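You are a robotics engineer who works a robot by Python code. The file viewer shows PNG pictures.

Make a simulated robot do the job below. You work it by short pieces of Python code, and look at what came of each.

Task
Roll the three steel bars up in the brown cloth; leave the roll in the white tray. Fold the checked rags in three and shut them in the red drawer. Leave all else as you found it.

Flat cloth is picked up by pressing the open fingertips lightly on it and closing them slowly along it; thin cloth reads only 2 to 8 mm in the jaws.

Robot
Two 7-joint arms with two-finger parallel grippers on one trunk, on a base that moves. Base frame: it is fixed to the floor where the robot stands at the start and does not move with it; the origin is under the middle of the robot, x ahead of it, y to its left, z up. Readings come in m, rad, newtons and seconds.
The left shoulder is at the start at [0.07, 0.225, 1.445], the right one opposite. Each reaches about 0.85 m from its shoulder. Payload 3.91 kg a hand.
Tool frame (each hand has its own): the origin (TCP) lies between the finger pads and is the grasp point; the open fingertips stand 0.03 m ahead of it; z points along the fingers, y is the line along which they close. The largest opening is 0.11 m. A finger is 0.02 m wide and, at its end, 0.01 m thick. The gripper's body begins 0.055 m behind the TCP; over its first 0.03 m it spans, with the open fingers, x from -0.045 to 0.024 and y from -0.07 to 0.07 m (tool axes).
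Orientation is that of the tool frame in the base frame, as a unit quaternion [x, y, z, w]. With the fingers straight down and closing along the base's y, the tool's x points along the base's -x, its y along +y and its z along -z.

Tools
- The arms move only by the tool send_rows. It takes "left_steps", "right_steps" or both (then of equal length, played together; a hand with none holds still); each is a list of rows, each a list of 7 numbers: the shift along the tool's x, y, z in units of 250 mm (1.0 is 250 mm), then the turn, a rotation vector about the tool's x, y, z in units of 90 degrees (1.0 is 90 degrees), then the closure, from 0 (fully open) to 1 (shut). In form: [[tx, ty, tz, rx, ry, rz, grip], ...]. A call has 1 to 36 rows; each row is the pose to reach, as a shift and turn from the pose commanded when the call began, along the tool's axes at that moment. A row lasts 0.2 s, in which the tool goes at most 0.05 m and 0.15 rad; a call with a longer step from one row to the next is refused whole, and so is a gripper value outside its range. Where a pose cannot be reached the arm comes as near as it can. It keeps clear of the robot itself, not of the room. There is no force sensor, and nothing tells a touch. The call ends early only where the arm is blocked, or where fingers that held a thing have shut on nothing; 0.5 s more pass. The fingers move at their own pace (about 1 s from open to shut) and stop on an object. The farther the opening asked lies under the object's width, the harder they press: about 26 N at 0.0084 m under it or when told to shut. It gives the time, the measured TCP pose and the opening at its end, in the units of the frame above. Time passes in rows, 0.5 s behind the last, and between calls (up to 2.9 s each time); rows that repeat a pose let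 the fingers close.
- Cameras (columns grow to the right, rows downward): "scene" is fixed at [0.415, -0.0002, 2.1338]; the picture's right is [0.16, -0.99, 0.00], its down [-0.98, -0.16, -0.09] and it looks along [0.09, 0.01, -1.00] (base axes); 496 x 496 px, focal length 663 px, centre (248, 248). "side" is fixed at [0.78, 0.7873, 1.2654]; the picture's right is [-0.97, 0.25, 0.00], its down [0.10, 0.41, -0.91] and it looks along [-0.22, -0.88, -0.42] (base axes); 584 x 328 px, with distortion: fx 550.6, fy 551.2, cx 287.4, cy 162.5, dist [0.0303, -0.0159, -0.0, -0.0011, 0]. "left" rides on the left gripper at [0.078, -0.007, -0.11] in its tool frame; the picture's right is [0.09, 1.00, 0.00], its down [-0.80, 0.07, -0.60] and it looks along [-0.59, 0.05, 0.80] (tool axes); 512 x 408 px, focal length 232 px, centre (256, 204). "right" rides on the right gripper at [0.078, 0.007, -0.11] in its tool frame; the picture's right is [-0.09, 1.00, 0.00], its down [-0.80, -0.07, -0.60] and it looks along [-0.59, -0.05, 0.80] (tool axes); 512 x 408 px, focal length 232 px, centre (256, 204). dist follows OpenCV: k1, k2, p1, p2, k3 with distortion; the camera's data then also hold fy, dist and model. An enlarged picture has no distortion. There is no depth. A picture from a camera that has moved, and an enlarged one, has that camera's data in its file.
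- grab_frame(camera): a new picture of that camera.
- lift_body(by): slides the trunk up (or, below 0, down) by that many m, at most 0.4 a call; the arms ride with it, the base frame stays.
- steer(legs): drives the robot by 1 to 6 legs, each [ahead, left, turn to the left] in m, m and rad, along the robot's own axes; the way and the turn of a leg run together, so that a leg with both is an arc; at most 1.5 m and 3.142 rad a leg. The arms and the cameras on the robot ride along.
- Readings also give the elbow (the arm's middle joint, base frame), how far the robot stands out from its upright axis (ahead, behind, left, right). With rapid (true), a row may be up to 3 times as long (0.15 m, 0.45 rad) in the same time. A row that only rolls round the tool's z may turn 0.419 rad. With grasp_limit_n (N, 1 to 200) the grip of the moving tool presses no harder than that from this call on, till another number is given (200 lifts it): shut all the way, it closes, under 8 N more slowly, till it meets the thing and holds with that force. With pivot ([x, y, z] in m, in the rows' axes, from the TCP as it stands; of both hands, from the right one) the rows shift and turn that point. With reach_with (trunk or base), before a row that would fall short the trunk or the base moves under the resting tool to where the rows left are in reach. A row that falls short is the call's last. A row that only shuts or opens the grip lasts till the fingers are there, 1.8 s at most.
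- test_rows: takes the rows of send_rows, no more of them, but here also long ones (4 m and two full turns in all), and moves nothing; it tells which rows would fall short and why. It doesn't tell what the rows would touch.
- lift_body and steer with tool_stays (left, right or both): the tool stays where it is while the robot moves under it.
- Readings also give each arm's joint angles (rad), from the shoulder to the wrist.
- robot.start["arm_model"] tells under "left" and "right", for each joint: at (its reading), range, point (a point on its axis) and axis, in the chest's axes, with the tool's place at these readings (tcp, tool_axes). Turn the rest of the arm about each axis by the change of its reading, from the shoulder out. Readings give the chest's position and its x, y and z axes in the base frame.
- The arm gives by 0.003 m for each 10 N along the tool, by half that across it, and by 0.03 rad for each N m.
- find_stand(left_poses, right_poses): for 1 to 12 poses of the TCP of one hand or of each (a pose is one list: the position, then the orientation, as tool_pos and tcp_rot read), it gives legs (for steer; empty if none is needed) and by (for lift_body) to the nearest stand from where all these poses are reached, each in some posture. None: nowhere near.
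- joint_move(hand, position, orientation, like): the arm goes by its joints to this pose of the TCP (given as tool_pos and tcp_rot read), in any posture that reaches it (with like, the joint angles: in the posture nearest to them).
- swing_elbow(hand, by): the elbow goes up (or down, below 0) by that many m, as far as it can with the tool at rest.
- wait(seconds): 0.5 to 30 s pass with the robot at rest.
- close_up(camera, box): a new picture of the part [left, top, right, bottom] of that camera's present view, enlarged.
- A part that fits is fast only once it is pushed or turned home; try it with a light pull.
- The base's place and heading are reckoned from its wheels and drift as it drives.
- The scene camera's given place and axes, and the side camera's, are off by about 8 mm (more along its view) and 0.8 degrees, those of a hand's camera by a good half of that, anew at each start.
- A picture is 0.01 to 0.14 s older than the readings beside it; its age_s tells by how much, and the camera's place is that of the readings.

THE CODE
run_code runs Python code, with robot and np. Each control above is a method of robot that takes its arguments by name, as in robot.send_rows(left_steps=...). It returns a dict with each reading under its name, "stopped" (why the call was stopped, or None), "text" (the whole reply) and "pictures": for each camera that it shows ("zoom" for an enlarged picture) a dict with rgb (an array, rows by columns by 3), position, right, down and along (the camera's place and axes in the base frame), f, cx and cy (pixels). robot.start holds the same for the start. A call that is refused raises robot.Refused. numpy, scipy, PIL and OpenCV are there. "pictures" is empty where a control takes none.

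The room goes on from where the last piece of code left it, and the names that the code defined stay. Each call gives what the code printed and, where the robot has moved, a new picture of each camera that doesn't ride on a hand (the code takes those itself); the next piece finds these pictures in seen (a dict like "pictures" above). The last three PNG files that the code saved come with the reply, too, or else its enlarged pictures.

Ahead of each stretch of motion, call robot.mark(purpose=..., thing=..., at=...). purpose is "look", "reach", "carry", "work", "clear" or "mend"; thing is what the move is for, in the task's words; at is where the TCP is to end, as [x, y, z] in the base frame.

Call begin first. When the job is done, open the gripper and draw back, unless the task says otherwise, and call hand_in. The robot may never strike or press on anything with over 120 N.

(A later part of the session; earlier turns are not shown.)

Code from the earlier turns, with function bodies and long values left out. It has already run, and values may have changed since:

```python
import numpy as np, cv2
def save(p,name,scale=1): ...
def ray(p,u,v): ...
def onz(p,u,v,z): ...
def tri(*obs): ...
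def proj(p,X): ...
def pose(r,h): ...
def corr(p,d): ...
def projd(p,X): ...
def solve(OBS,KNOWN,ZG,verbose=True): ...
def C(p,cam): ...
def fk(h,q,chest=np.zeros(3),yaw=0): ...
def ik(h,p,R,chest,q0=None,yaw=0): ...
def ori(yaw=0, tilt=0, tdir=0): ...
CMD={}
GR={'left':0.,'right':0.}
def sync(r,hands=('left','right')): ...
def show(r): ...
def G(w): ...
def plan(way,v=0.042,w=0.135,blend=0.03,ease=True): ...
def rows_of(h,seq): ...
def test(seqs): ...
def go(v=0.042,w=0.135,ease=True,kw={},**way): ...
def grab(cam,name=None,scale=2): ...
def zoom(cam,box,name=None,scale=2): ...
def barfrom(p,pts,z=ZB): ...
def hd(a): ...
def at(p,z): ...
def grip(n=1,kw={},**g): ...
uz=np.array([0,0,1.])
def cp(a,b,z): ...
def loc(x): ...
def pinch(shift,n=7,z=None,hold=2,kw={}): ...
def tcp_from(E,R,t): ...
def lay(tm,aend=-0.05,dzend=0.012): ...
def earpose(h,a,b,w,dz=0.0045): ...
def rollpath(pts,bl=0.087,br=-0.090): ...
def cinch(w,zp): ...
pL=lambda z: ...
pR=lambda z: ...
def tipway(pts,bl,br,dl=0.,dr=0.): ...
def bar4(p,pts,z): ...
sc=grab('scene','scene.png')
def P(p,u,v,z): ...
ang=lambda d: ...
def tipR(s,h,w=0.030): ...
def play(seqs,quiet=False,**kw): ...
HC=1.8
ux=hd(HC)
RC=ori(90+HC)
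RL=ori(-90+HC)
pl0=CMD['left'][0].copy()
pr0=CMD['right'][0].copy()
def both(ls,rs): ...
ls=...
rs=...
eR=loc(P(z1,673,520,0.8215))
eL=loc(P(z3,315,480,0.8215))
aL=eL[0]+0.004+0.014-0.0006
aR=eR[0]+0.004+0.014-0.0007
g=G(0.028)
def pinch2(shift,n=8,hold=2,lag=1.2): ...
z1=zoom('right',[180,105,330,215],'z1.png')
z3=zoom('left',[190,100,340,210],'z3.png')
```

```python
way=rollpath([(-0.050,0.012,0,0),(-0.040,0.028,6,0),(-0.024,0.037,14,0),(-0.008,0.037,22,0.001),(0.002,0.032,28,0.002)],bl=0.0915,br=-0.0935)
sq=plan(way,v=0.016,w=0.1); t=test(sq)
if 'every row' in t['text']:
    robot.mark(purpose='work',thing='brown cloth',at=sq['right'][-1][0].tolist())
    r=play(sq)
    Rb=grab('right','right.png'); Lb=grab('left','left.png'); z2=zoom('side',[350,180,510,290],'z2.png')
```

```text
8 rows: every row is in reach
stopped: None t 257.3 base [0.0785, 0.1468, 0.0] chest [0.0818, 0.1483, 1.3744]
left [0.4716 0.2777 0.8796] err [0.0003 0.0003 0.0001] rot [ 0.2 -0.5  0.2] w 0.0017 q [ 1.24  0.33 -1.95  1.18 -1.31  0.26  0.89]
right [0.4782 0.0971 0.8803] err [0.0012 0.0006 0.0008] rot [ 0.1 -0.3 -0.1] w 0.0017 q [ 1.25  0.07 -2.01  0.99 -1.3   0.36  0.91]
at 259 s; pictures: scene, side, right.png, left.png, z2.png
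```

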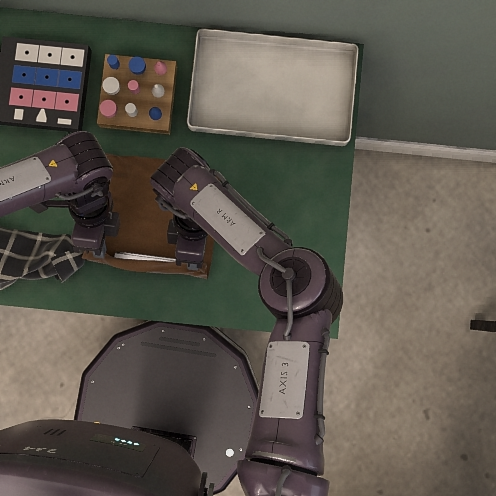

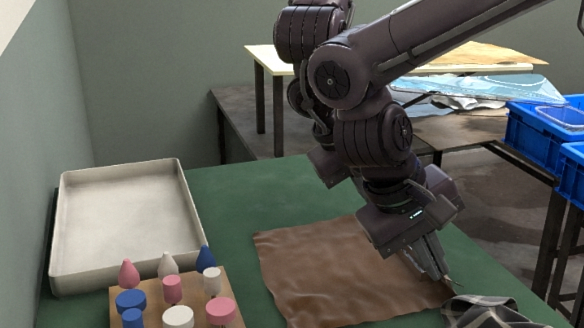

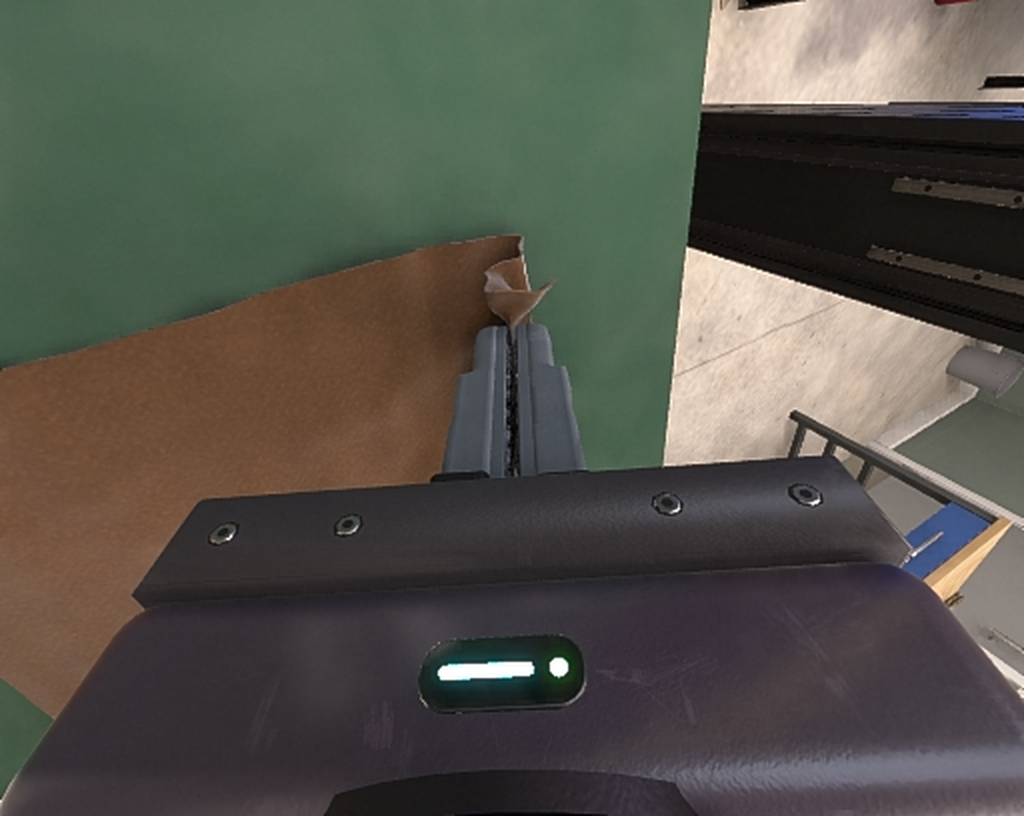

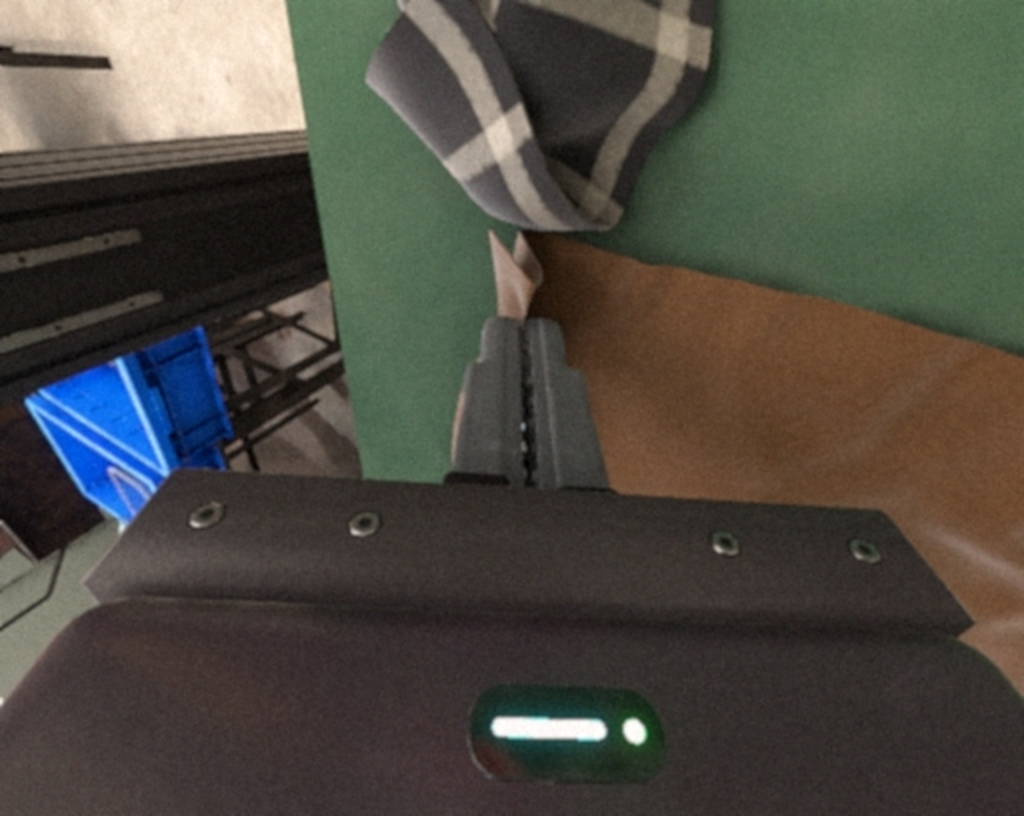

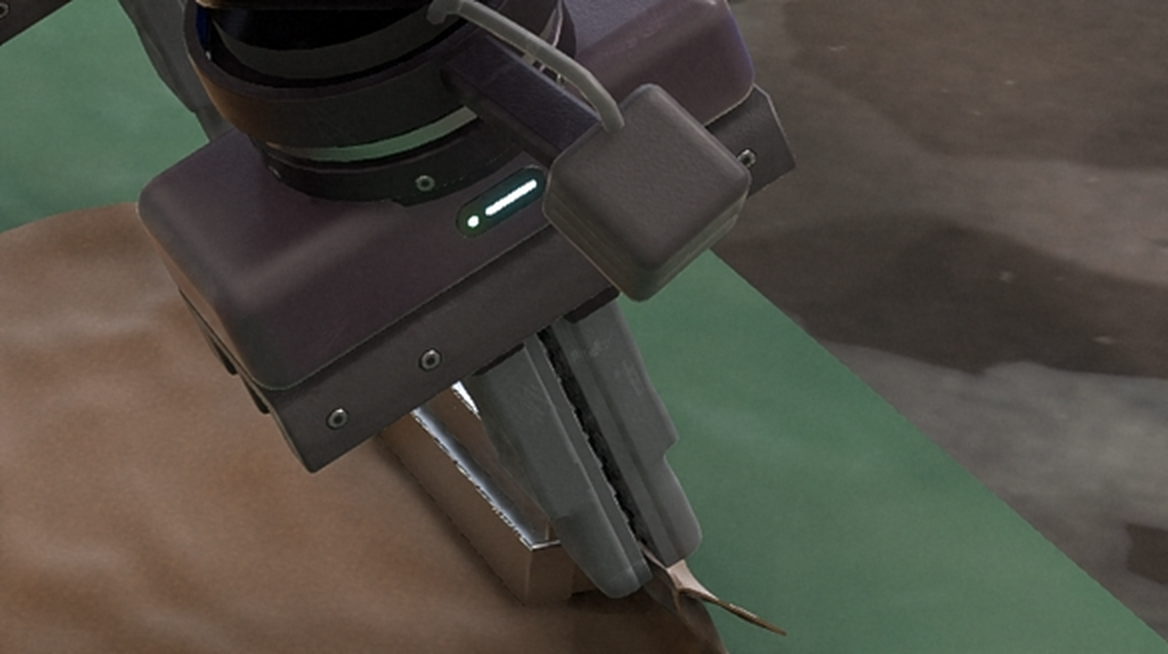

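```python
zc=zoom('scene',[80,200,220,310],'zc.png'); z1=zoom('right',[220,105,300,175],'z1.png'); z3=zoom('left',[215,100,295,170],'z3.png')
```

```text
at 263 s; pictures: zc.png, z1.png, z3.png
```

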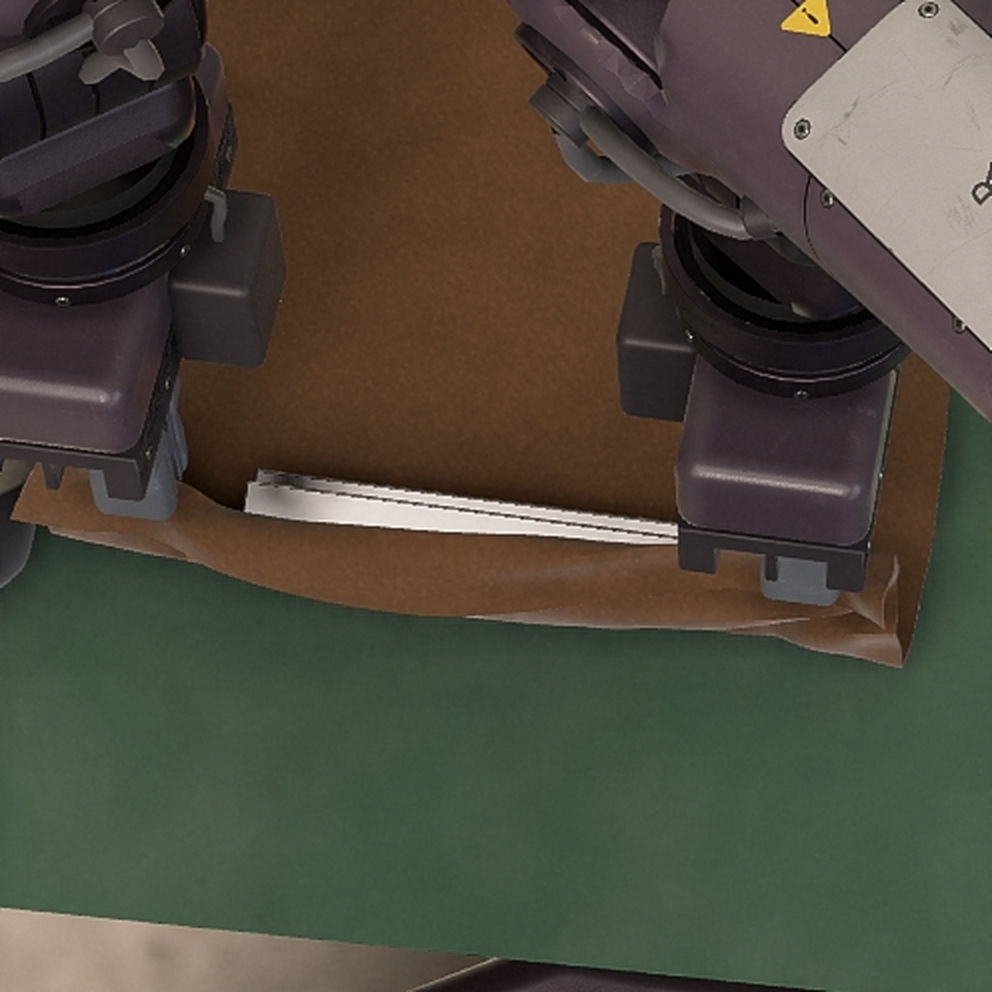

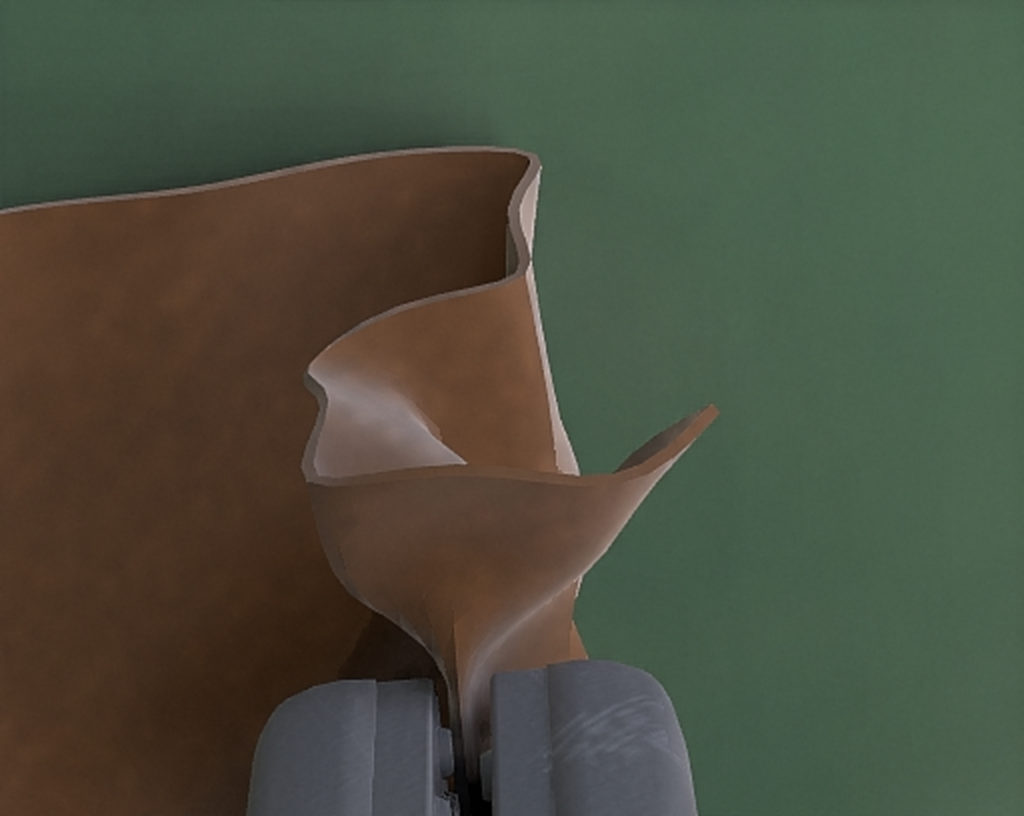

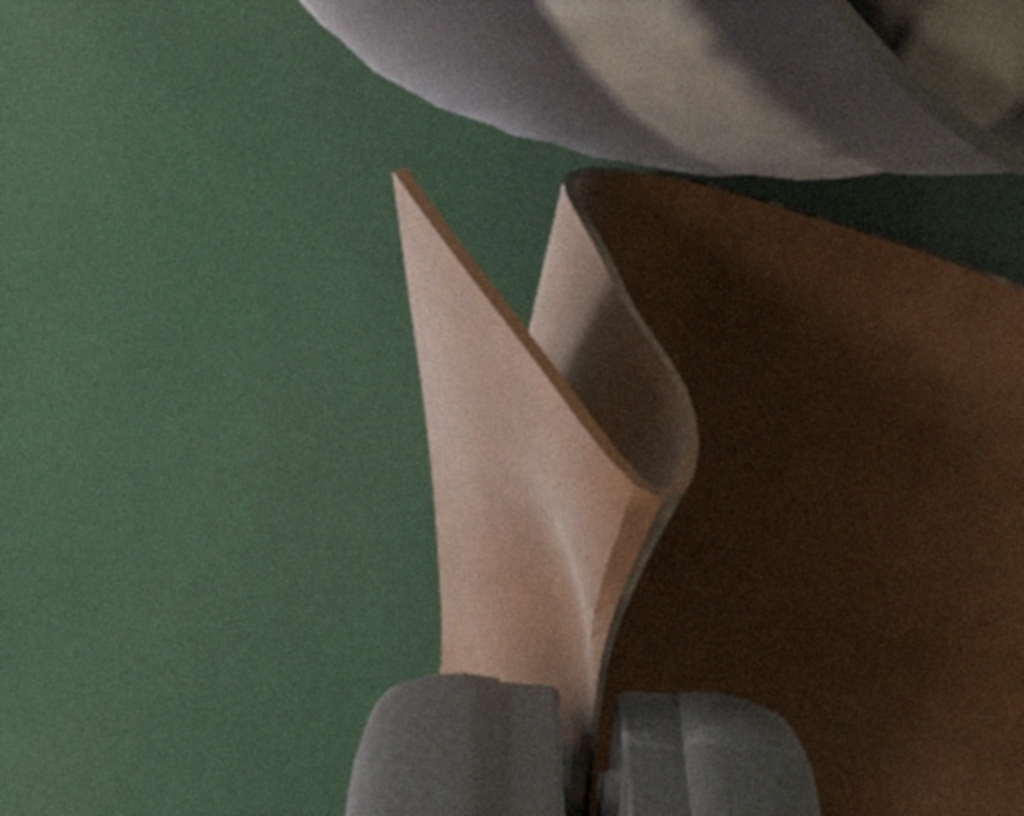

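```python
way={'left':[],'right':[]}
for (aL_,aR_,dz,ti,sp) in [(0.009,0.011,0.027,31,0.006),(0.015,0.019,0.016,33,0.010)]:
    for h,a,b,yw in (('left',aL_,0.0915-sp,-90),('right',aR_,-0.0935+sp-0.001,90)):
        R=ori(yw+HC,ti,HC); way[h].append((tcp_from(cp(a,b,0.821+dz),R,[0,0,0.03]),R,None))
sq=plan(way,v=0.009,w=0.1); t=test(sq)
if 'every row' in t['text']:
    robot.mark(purpose='work',thing='brown cloth',at=sq['right'][-1][0].tolist())
    r=play(sq)
    zc=zoom('scene',[80,200,220,310],'zc.png'); z1=zoom('right',[200,95,320,195],'z1.png'); z2=zoom('side',[350,180,510,310],'z2.png')
```

```text
5 rows: every row is in reach
stopped: None t 268.0 base [0.0785, 0.1468, 0.0] chest [0.0814, 0.1484, 1.3748]
left [0.4887 0.2706 0.8621] err [ 0.0019  0.0008 -0.0001] rot [-0.2 -0.2  0.1] w 0.0017 q [ 1.25  0.12 -2.16  0.86 -1.28  0.56  0.78]
right [0.4993 0.1054 0.8625] err [0.0033 0.0013 0.0003] rot [ 0.3 -0.3 -0.1] w 0.0017 q [ 1.2  -0.22 -2.38  0.54 -1.26  0.82  0.78]
at 268 s; pictures: scene, side, zc.png, z1.png, z2.png
```

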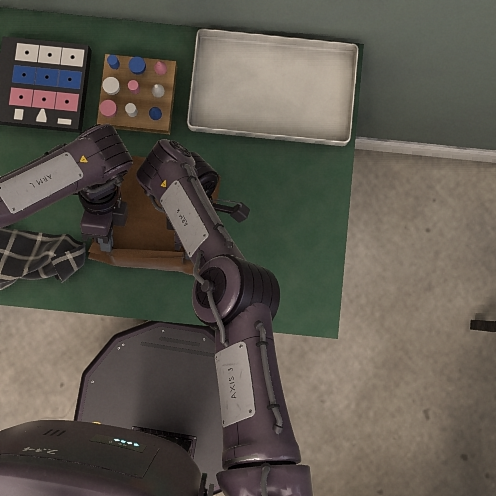

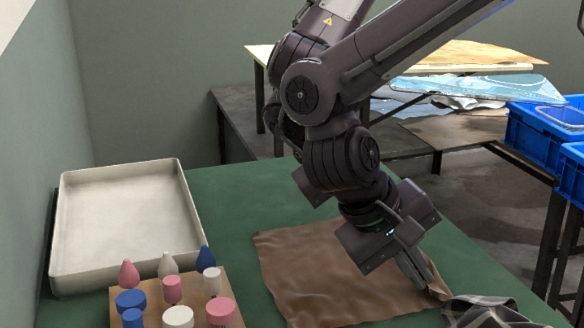

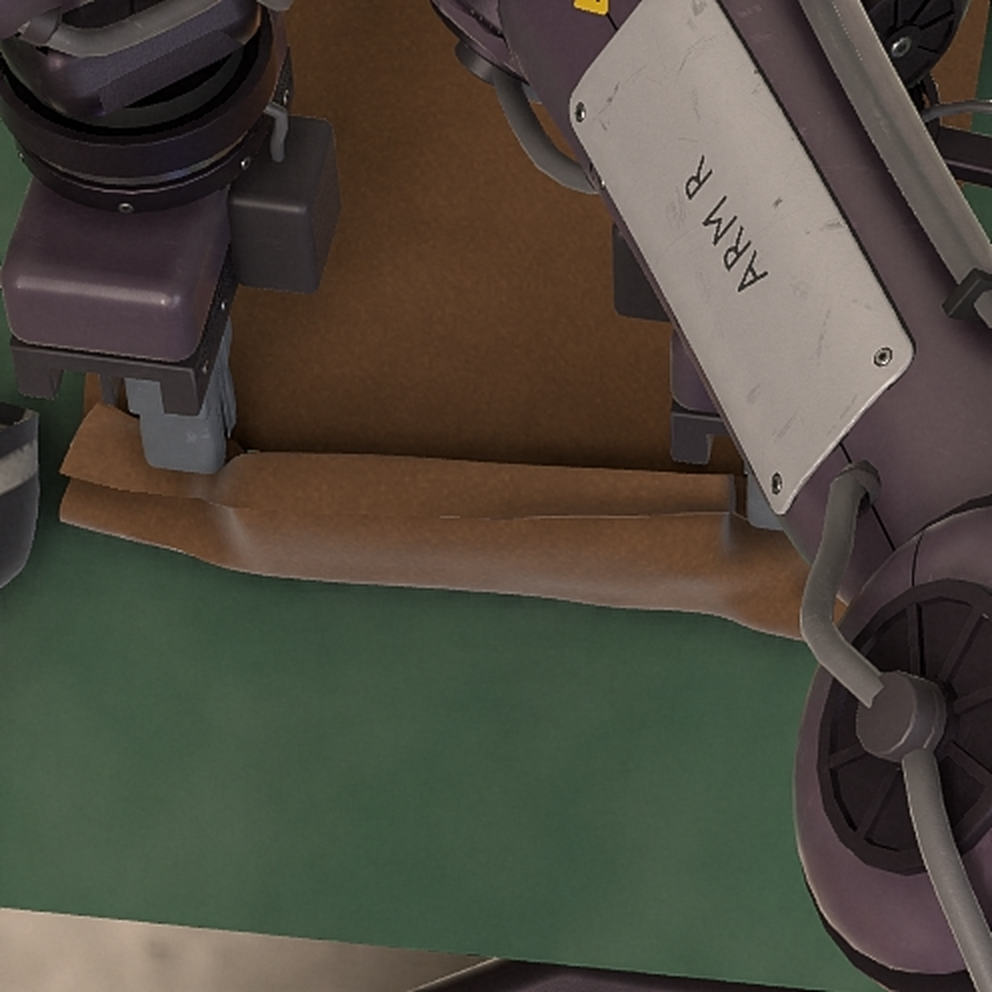

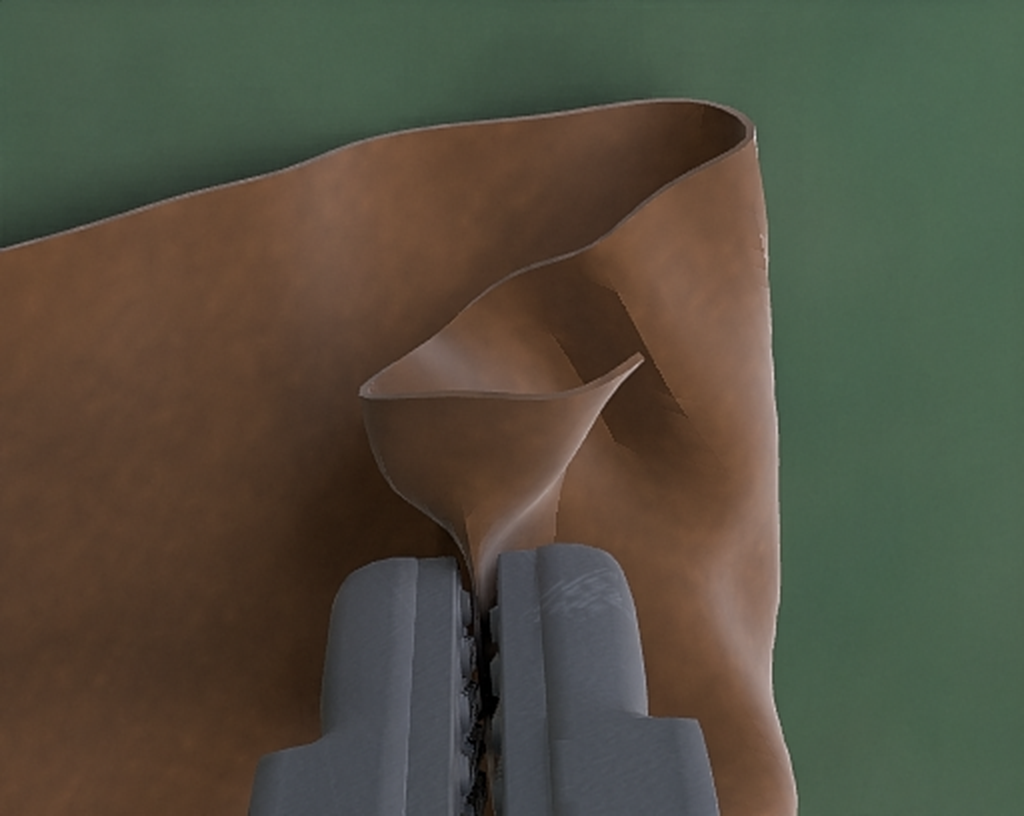

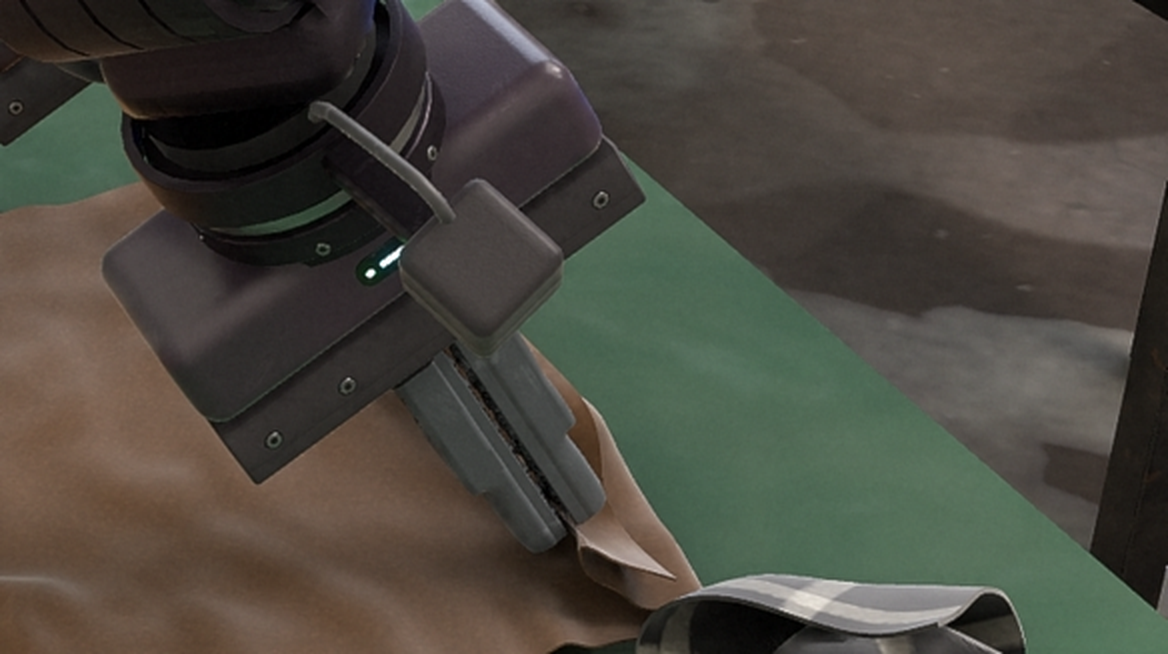

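```python
for u,v in [(215,233),(262,234),(310,240)]: print('peg front',P(sc,u,v,0.885).round(3))
pl0,Rl0=CMD['left']; pr0,Rr0=CMD['right']
zl=Rl0.apply([0,0,1]); zr=Rr0.apply([0,0,1])
robot.mark(purpose='clear',thing='brown cloth',at=(pr0-zr*0.025).tolist())
g=G(0.013)
r=play(both([(pl0,Rl0,g),(pl0+ux*0.004-zl*0.001,Rl0,g)],[(pr0,Rr0,g),(pr0+ux*0.003-zr*0.001,Rr0,g)]),quiet=True)
way={'left':[(pl0+ux*0.003-zl*0.022+uz*0.004,ori(-90+HC,27,HC),None),(cp(0.085,0.084,0.905),ori(-90+HC,8,HC),G(0.022)),(cp(0.176,0.082,0.884),RL,G(0.030))],
     'right':[(pr0+ux*0.001-zr*0.022+uz*0.004,ori(90+HC,27,HC),None),(cp(0.085,-0.084,0.905),ori(90+HC,8,HC),G(0.022)),(cp(0.178,-0.082,0.884),RC,G(0.030))]}
sq=plan(way,v=[0.018,0.035,0.038]); t=test(sq)
if 'every row' in t['text']:
    robot.mark(purpose='reach',thing='brown cloth',at=sq['right'][-1][0].tolist())
    r=play(sq)
    Rb=grab('right','right.png'); Lb=grab('left','left.png'); z2=zoom('side',[330,180,510,310],'z2.png')
```

```text
peg front [0.713 0.301 0.885]
peg front [0.719 0.257 0.885]
peg front [0.721 0.212 0.885]
9 rows: every row is in reach
stopped: None t 273.0 base [0.0785, 0.1468, 0.0] chest [0.0827, 0.1484, 1.3741]
left [0.6328 0.2764 0.8841] err [0.0015 0.0015 0.0001] rot [ 0.2 -0.5  0.1] w 0.0298 q [ 1.35  0.24 -2.05  0.99 -1.    0.08  0.87]
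right [0.6389 0.1104 0.8842] err [ 0.0004 -0.0006  0.0002] rot [ 0.1 -0.2 -0. ] w 0.0298 q [ 1.34 -0.05 -2.15  0.75 -1.    0.22  0.91]
at 273 s; pictures: scene, side, right.png, left.png, z2.png
```

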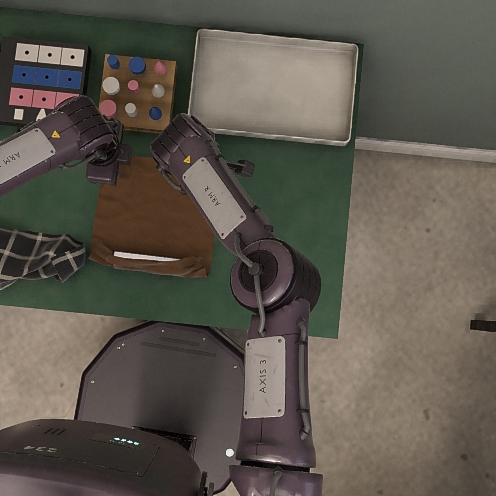

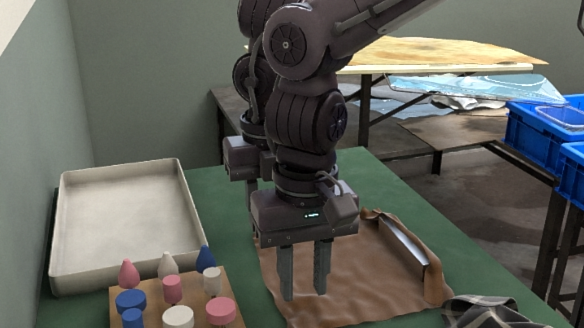

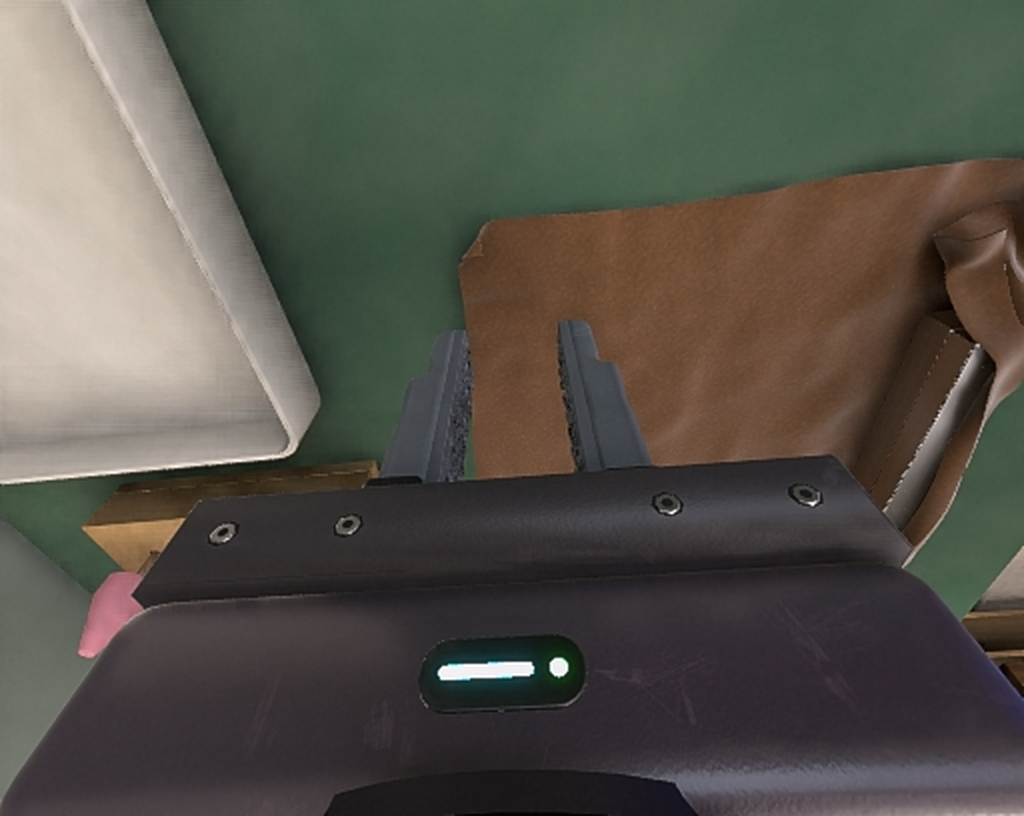

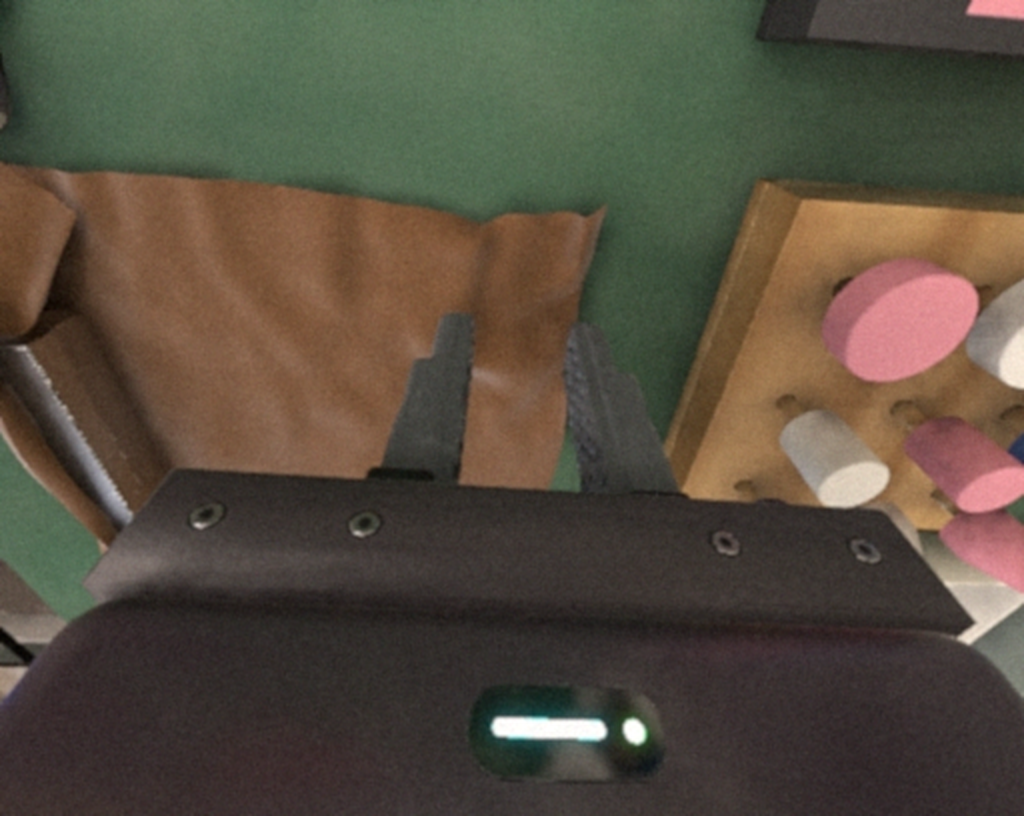

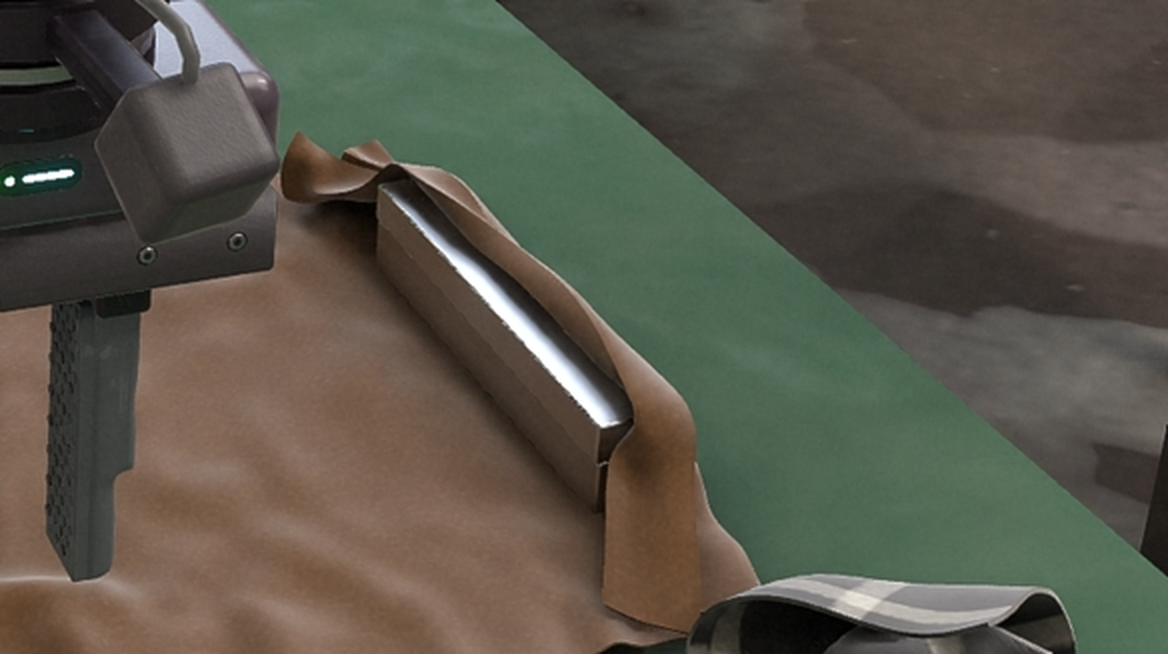

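```python
zc=zoom('scene',[80,200,220,310],'zc.png'); z1=zoom('right',[420,70,512,280],'z1.png'); z3=zoom('left',[0,70,130,290],'z3.png')
print('R far',[loc(P(Rb,u,v,0.822)).round(4) for u,v in [(461,280),(467,325),(478,470)]])
print('L far',[loc(P(Lb,u,v,0.822)).round(4) for u,v in [(590,260),(580,315),(564,420),(552,480)]])
```

```text
R far [array([ 0.1972, -0.0972,  0.822 ]), array([ 0.1978, -0.0782,  0.822 ]), array([0.2044, 0.0033, 0.822 ])]
L far [array([0.2016, 0.1021, 0.822 ]), array([0.2018, 0.0806, 0.822 ]), array([0.2037, 0.0289, 0.822 ]), array([ 0.2037, -0.0095,  0.822 ])]
at 273 s; pictures: zc.png, z1.png, z3.png
```

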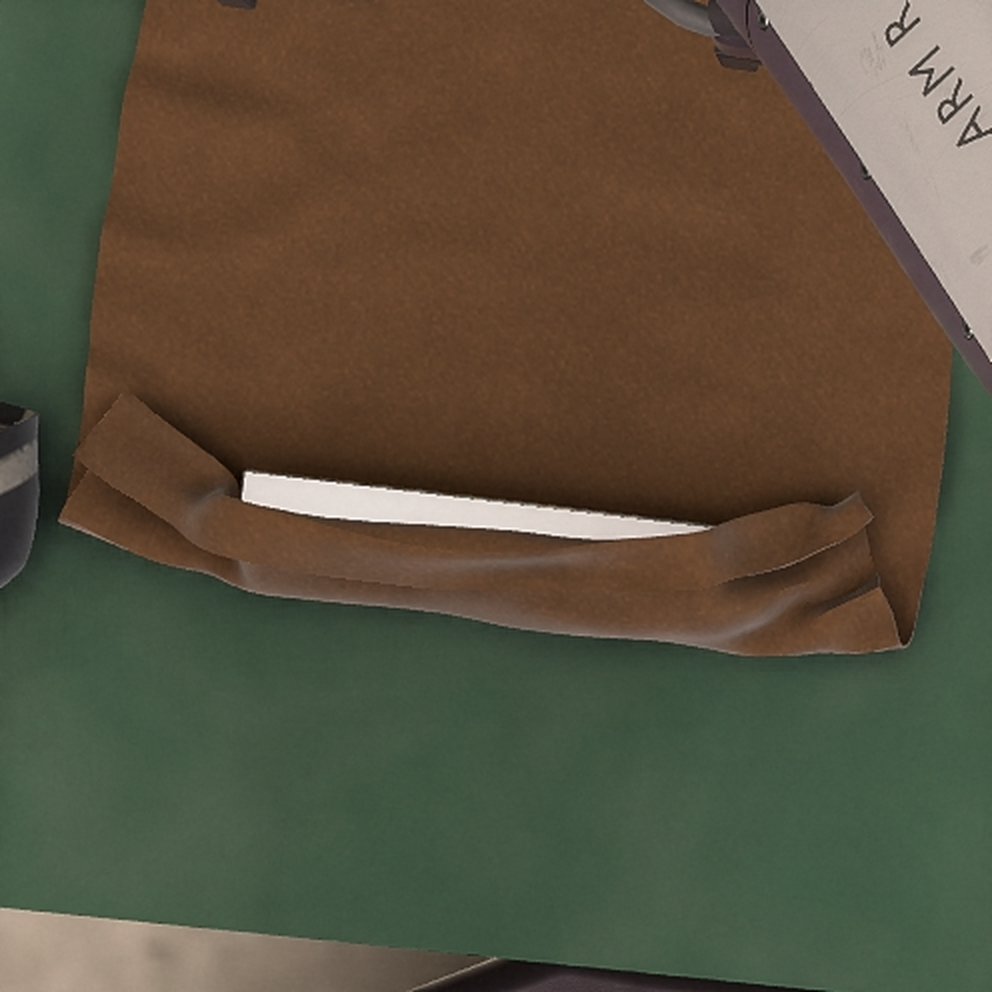

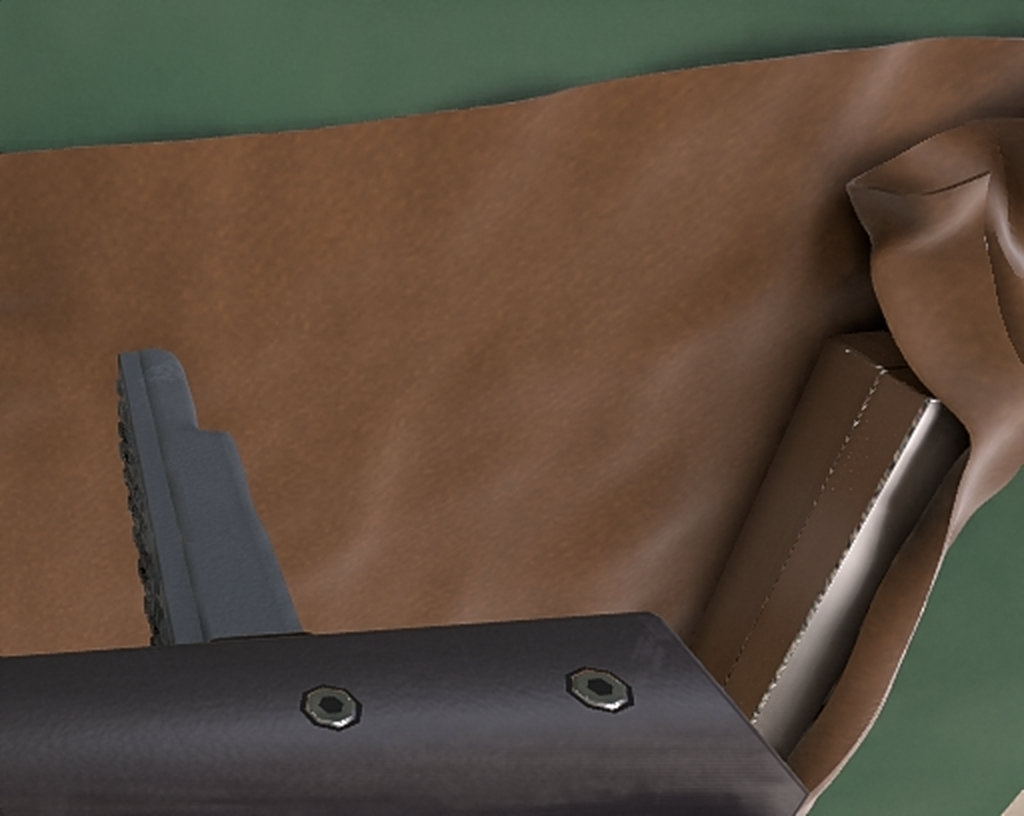

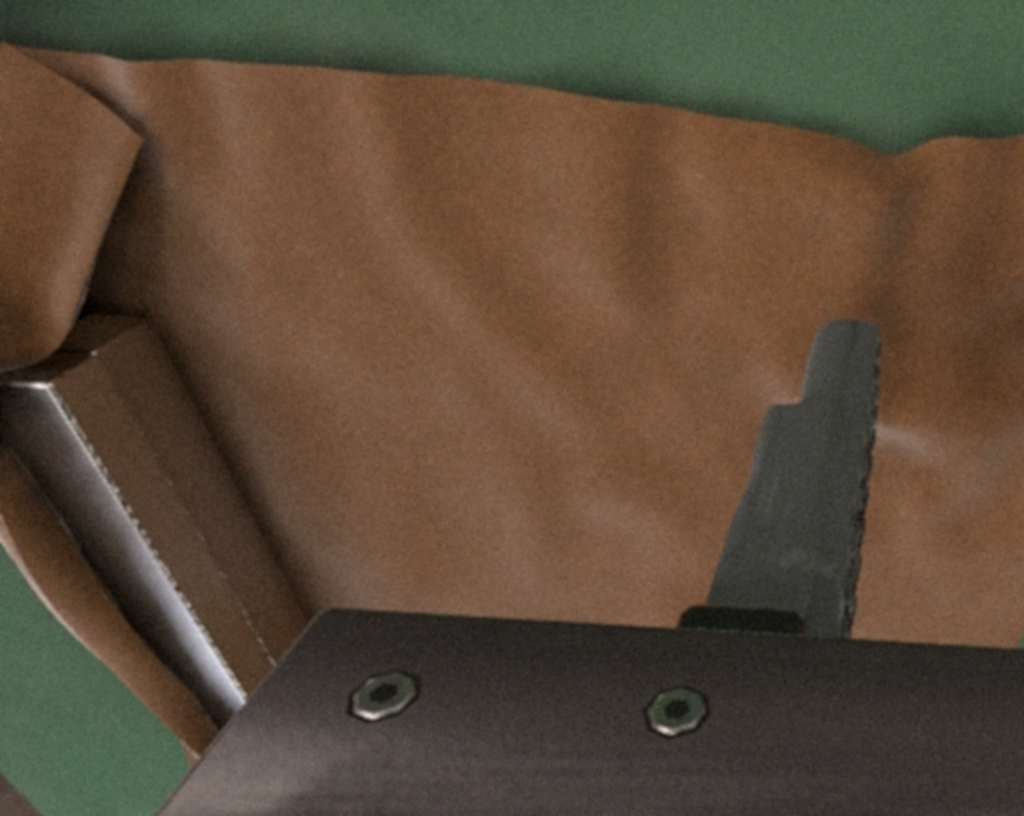

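```python
aL=0.2018-0.018-0.0012; aR=0.1978-0.018-0.0004
robot.mark(purpose='reach',thing='brown cloth',at=cp(aR,-0.082,0.8485).tolist())
g=G(0.028)
r=play(both([(cp(a,0.081,z),RL,g) for a,z in ((aL-0.003,0.875),(aL,0.863),(aL,0.854),(aL,0.8485))],[(cp(aR,-0.082,z),RC,g) for z in (0.875,0.863,0.854,0.8483)]))
r=pinch2({'left':-ux*0.013,'right':-ux*0.013},n=7,hold=2)
z1=zoom('right',[180,105,330,215],'z1.png'); z3=zoom('left',[190,100,340,210],'z3.png')
```

```text
stopped: None t 274.6 base [0.0785, 0.1468, 0.0] chest [0.0807, 0.1482, 1.3742]
left [0.6393 0.2751 0.8512] err [0.0013 0.001  0.0027] rot [-0.1 -0.2  0.1] w 0.0279 q [ 1.27  0.15 -2.08  0.79 -0.96  0.14  0.8 ]
right [0.6422 0.1114 0.851 ] err [0.0023 0.0003 0.0027] rot [ 0.1 -0.2  0.1] w 0.026 q [ 1.23 -0.17 -2.22  0.49 -0.96  0.3   0.85]
stopped: None t 277.1 base [0.0786, 0.1468, 0.0] chest [0.0826, 0.1485, 1.374]
left [0.6293 0.2746 0.8513] err [0.0043 0.0009 0.0028] rot [-0.2 -0.7  0.1] w 0.0022 q [ 1.29  0.19 -2.1   0.9  -0.93  0.1   0.86]
right [0.6304 0.111  0.851 ] err [0.0035 0.0003 0.0027] rot [ 0.  -0.5 -0.3] w 0.0066 q [ 1.26 -0.09 -2.17  0.66 -0.96  0.2   0.89]
at 277 s; pictures: scene, side, z1.png, z3.png
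```

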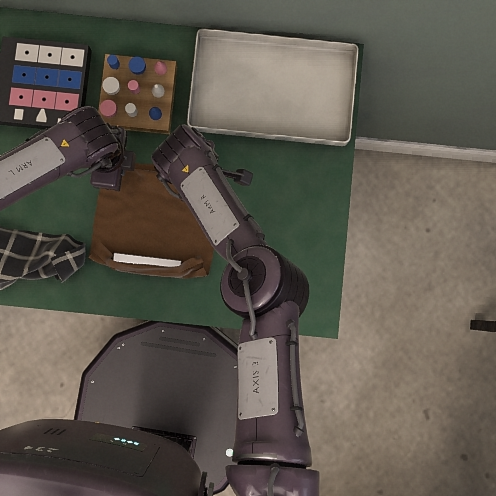

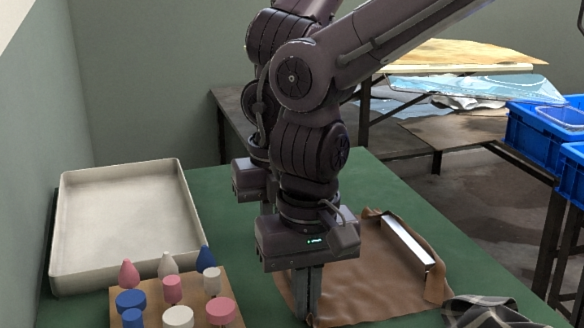

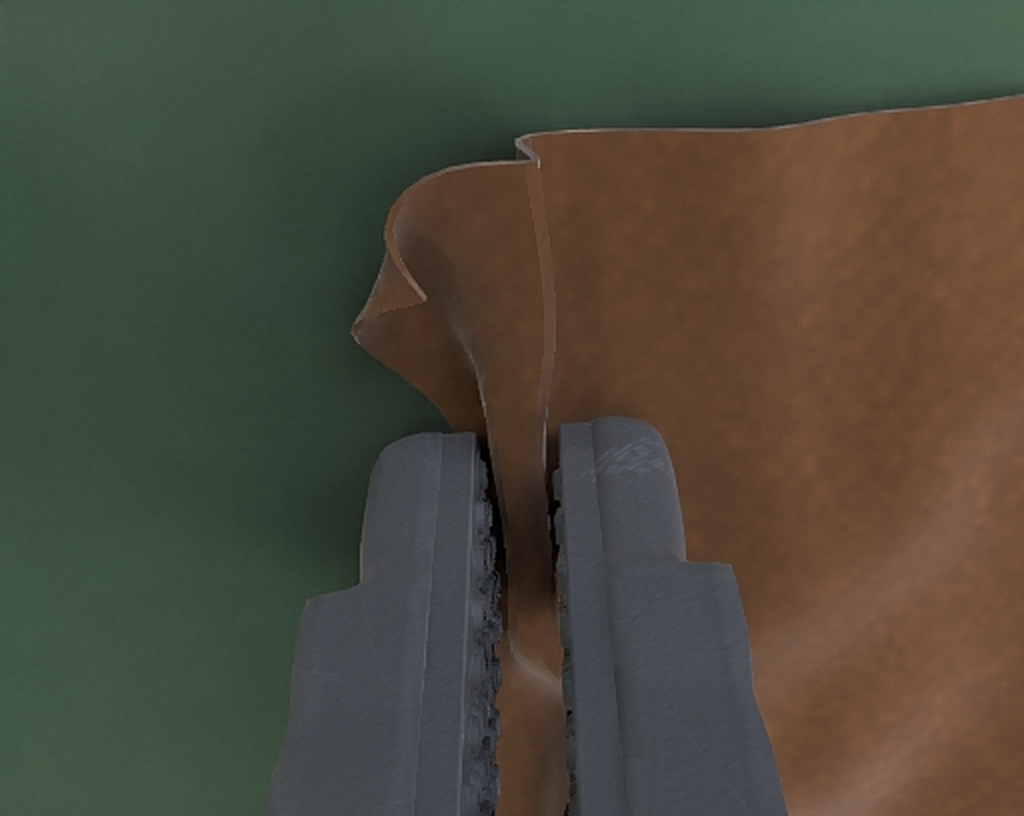

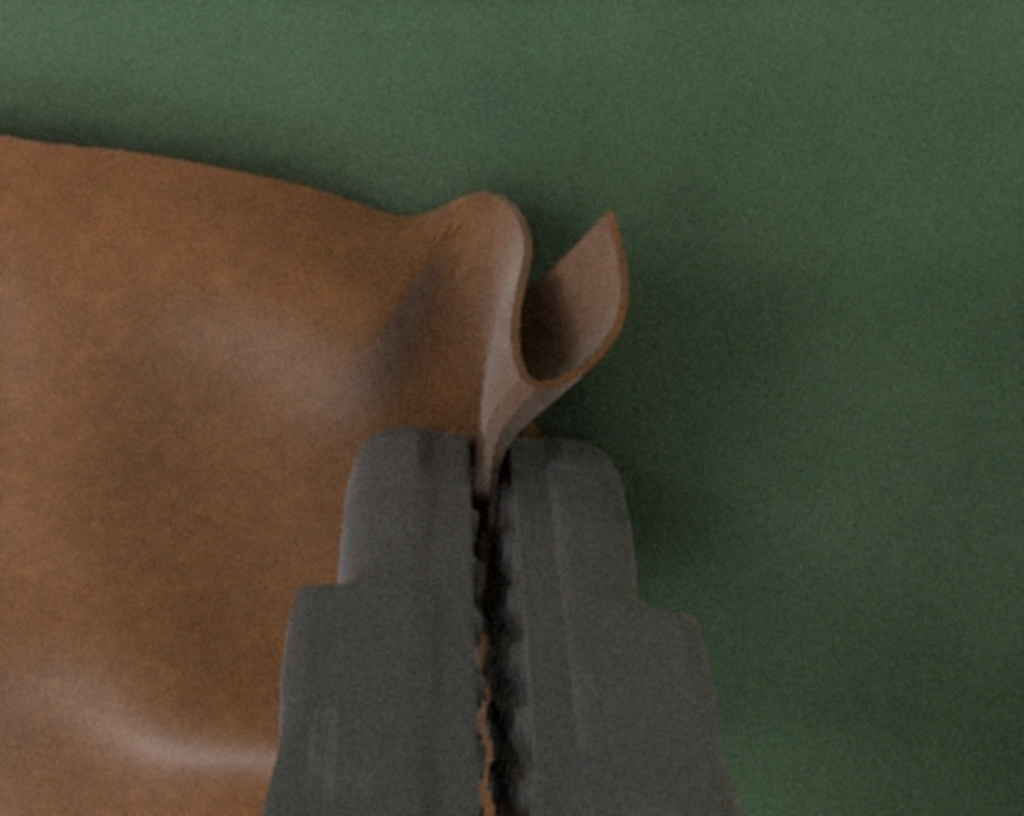

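```python
zc=zoom('scene',[80,200,220,310],'zc.png'); z2=zoom('side',[340,190,480,310],'z2.png')
```

```text
at 277 s; pictures: zc.png, z2.png
```

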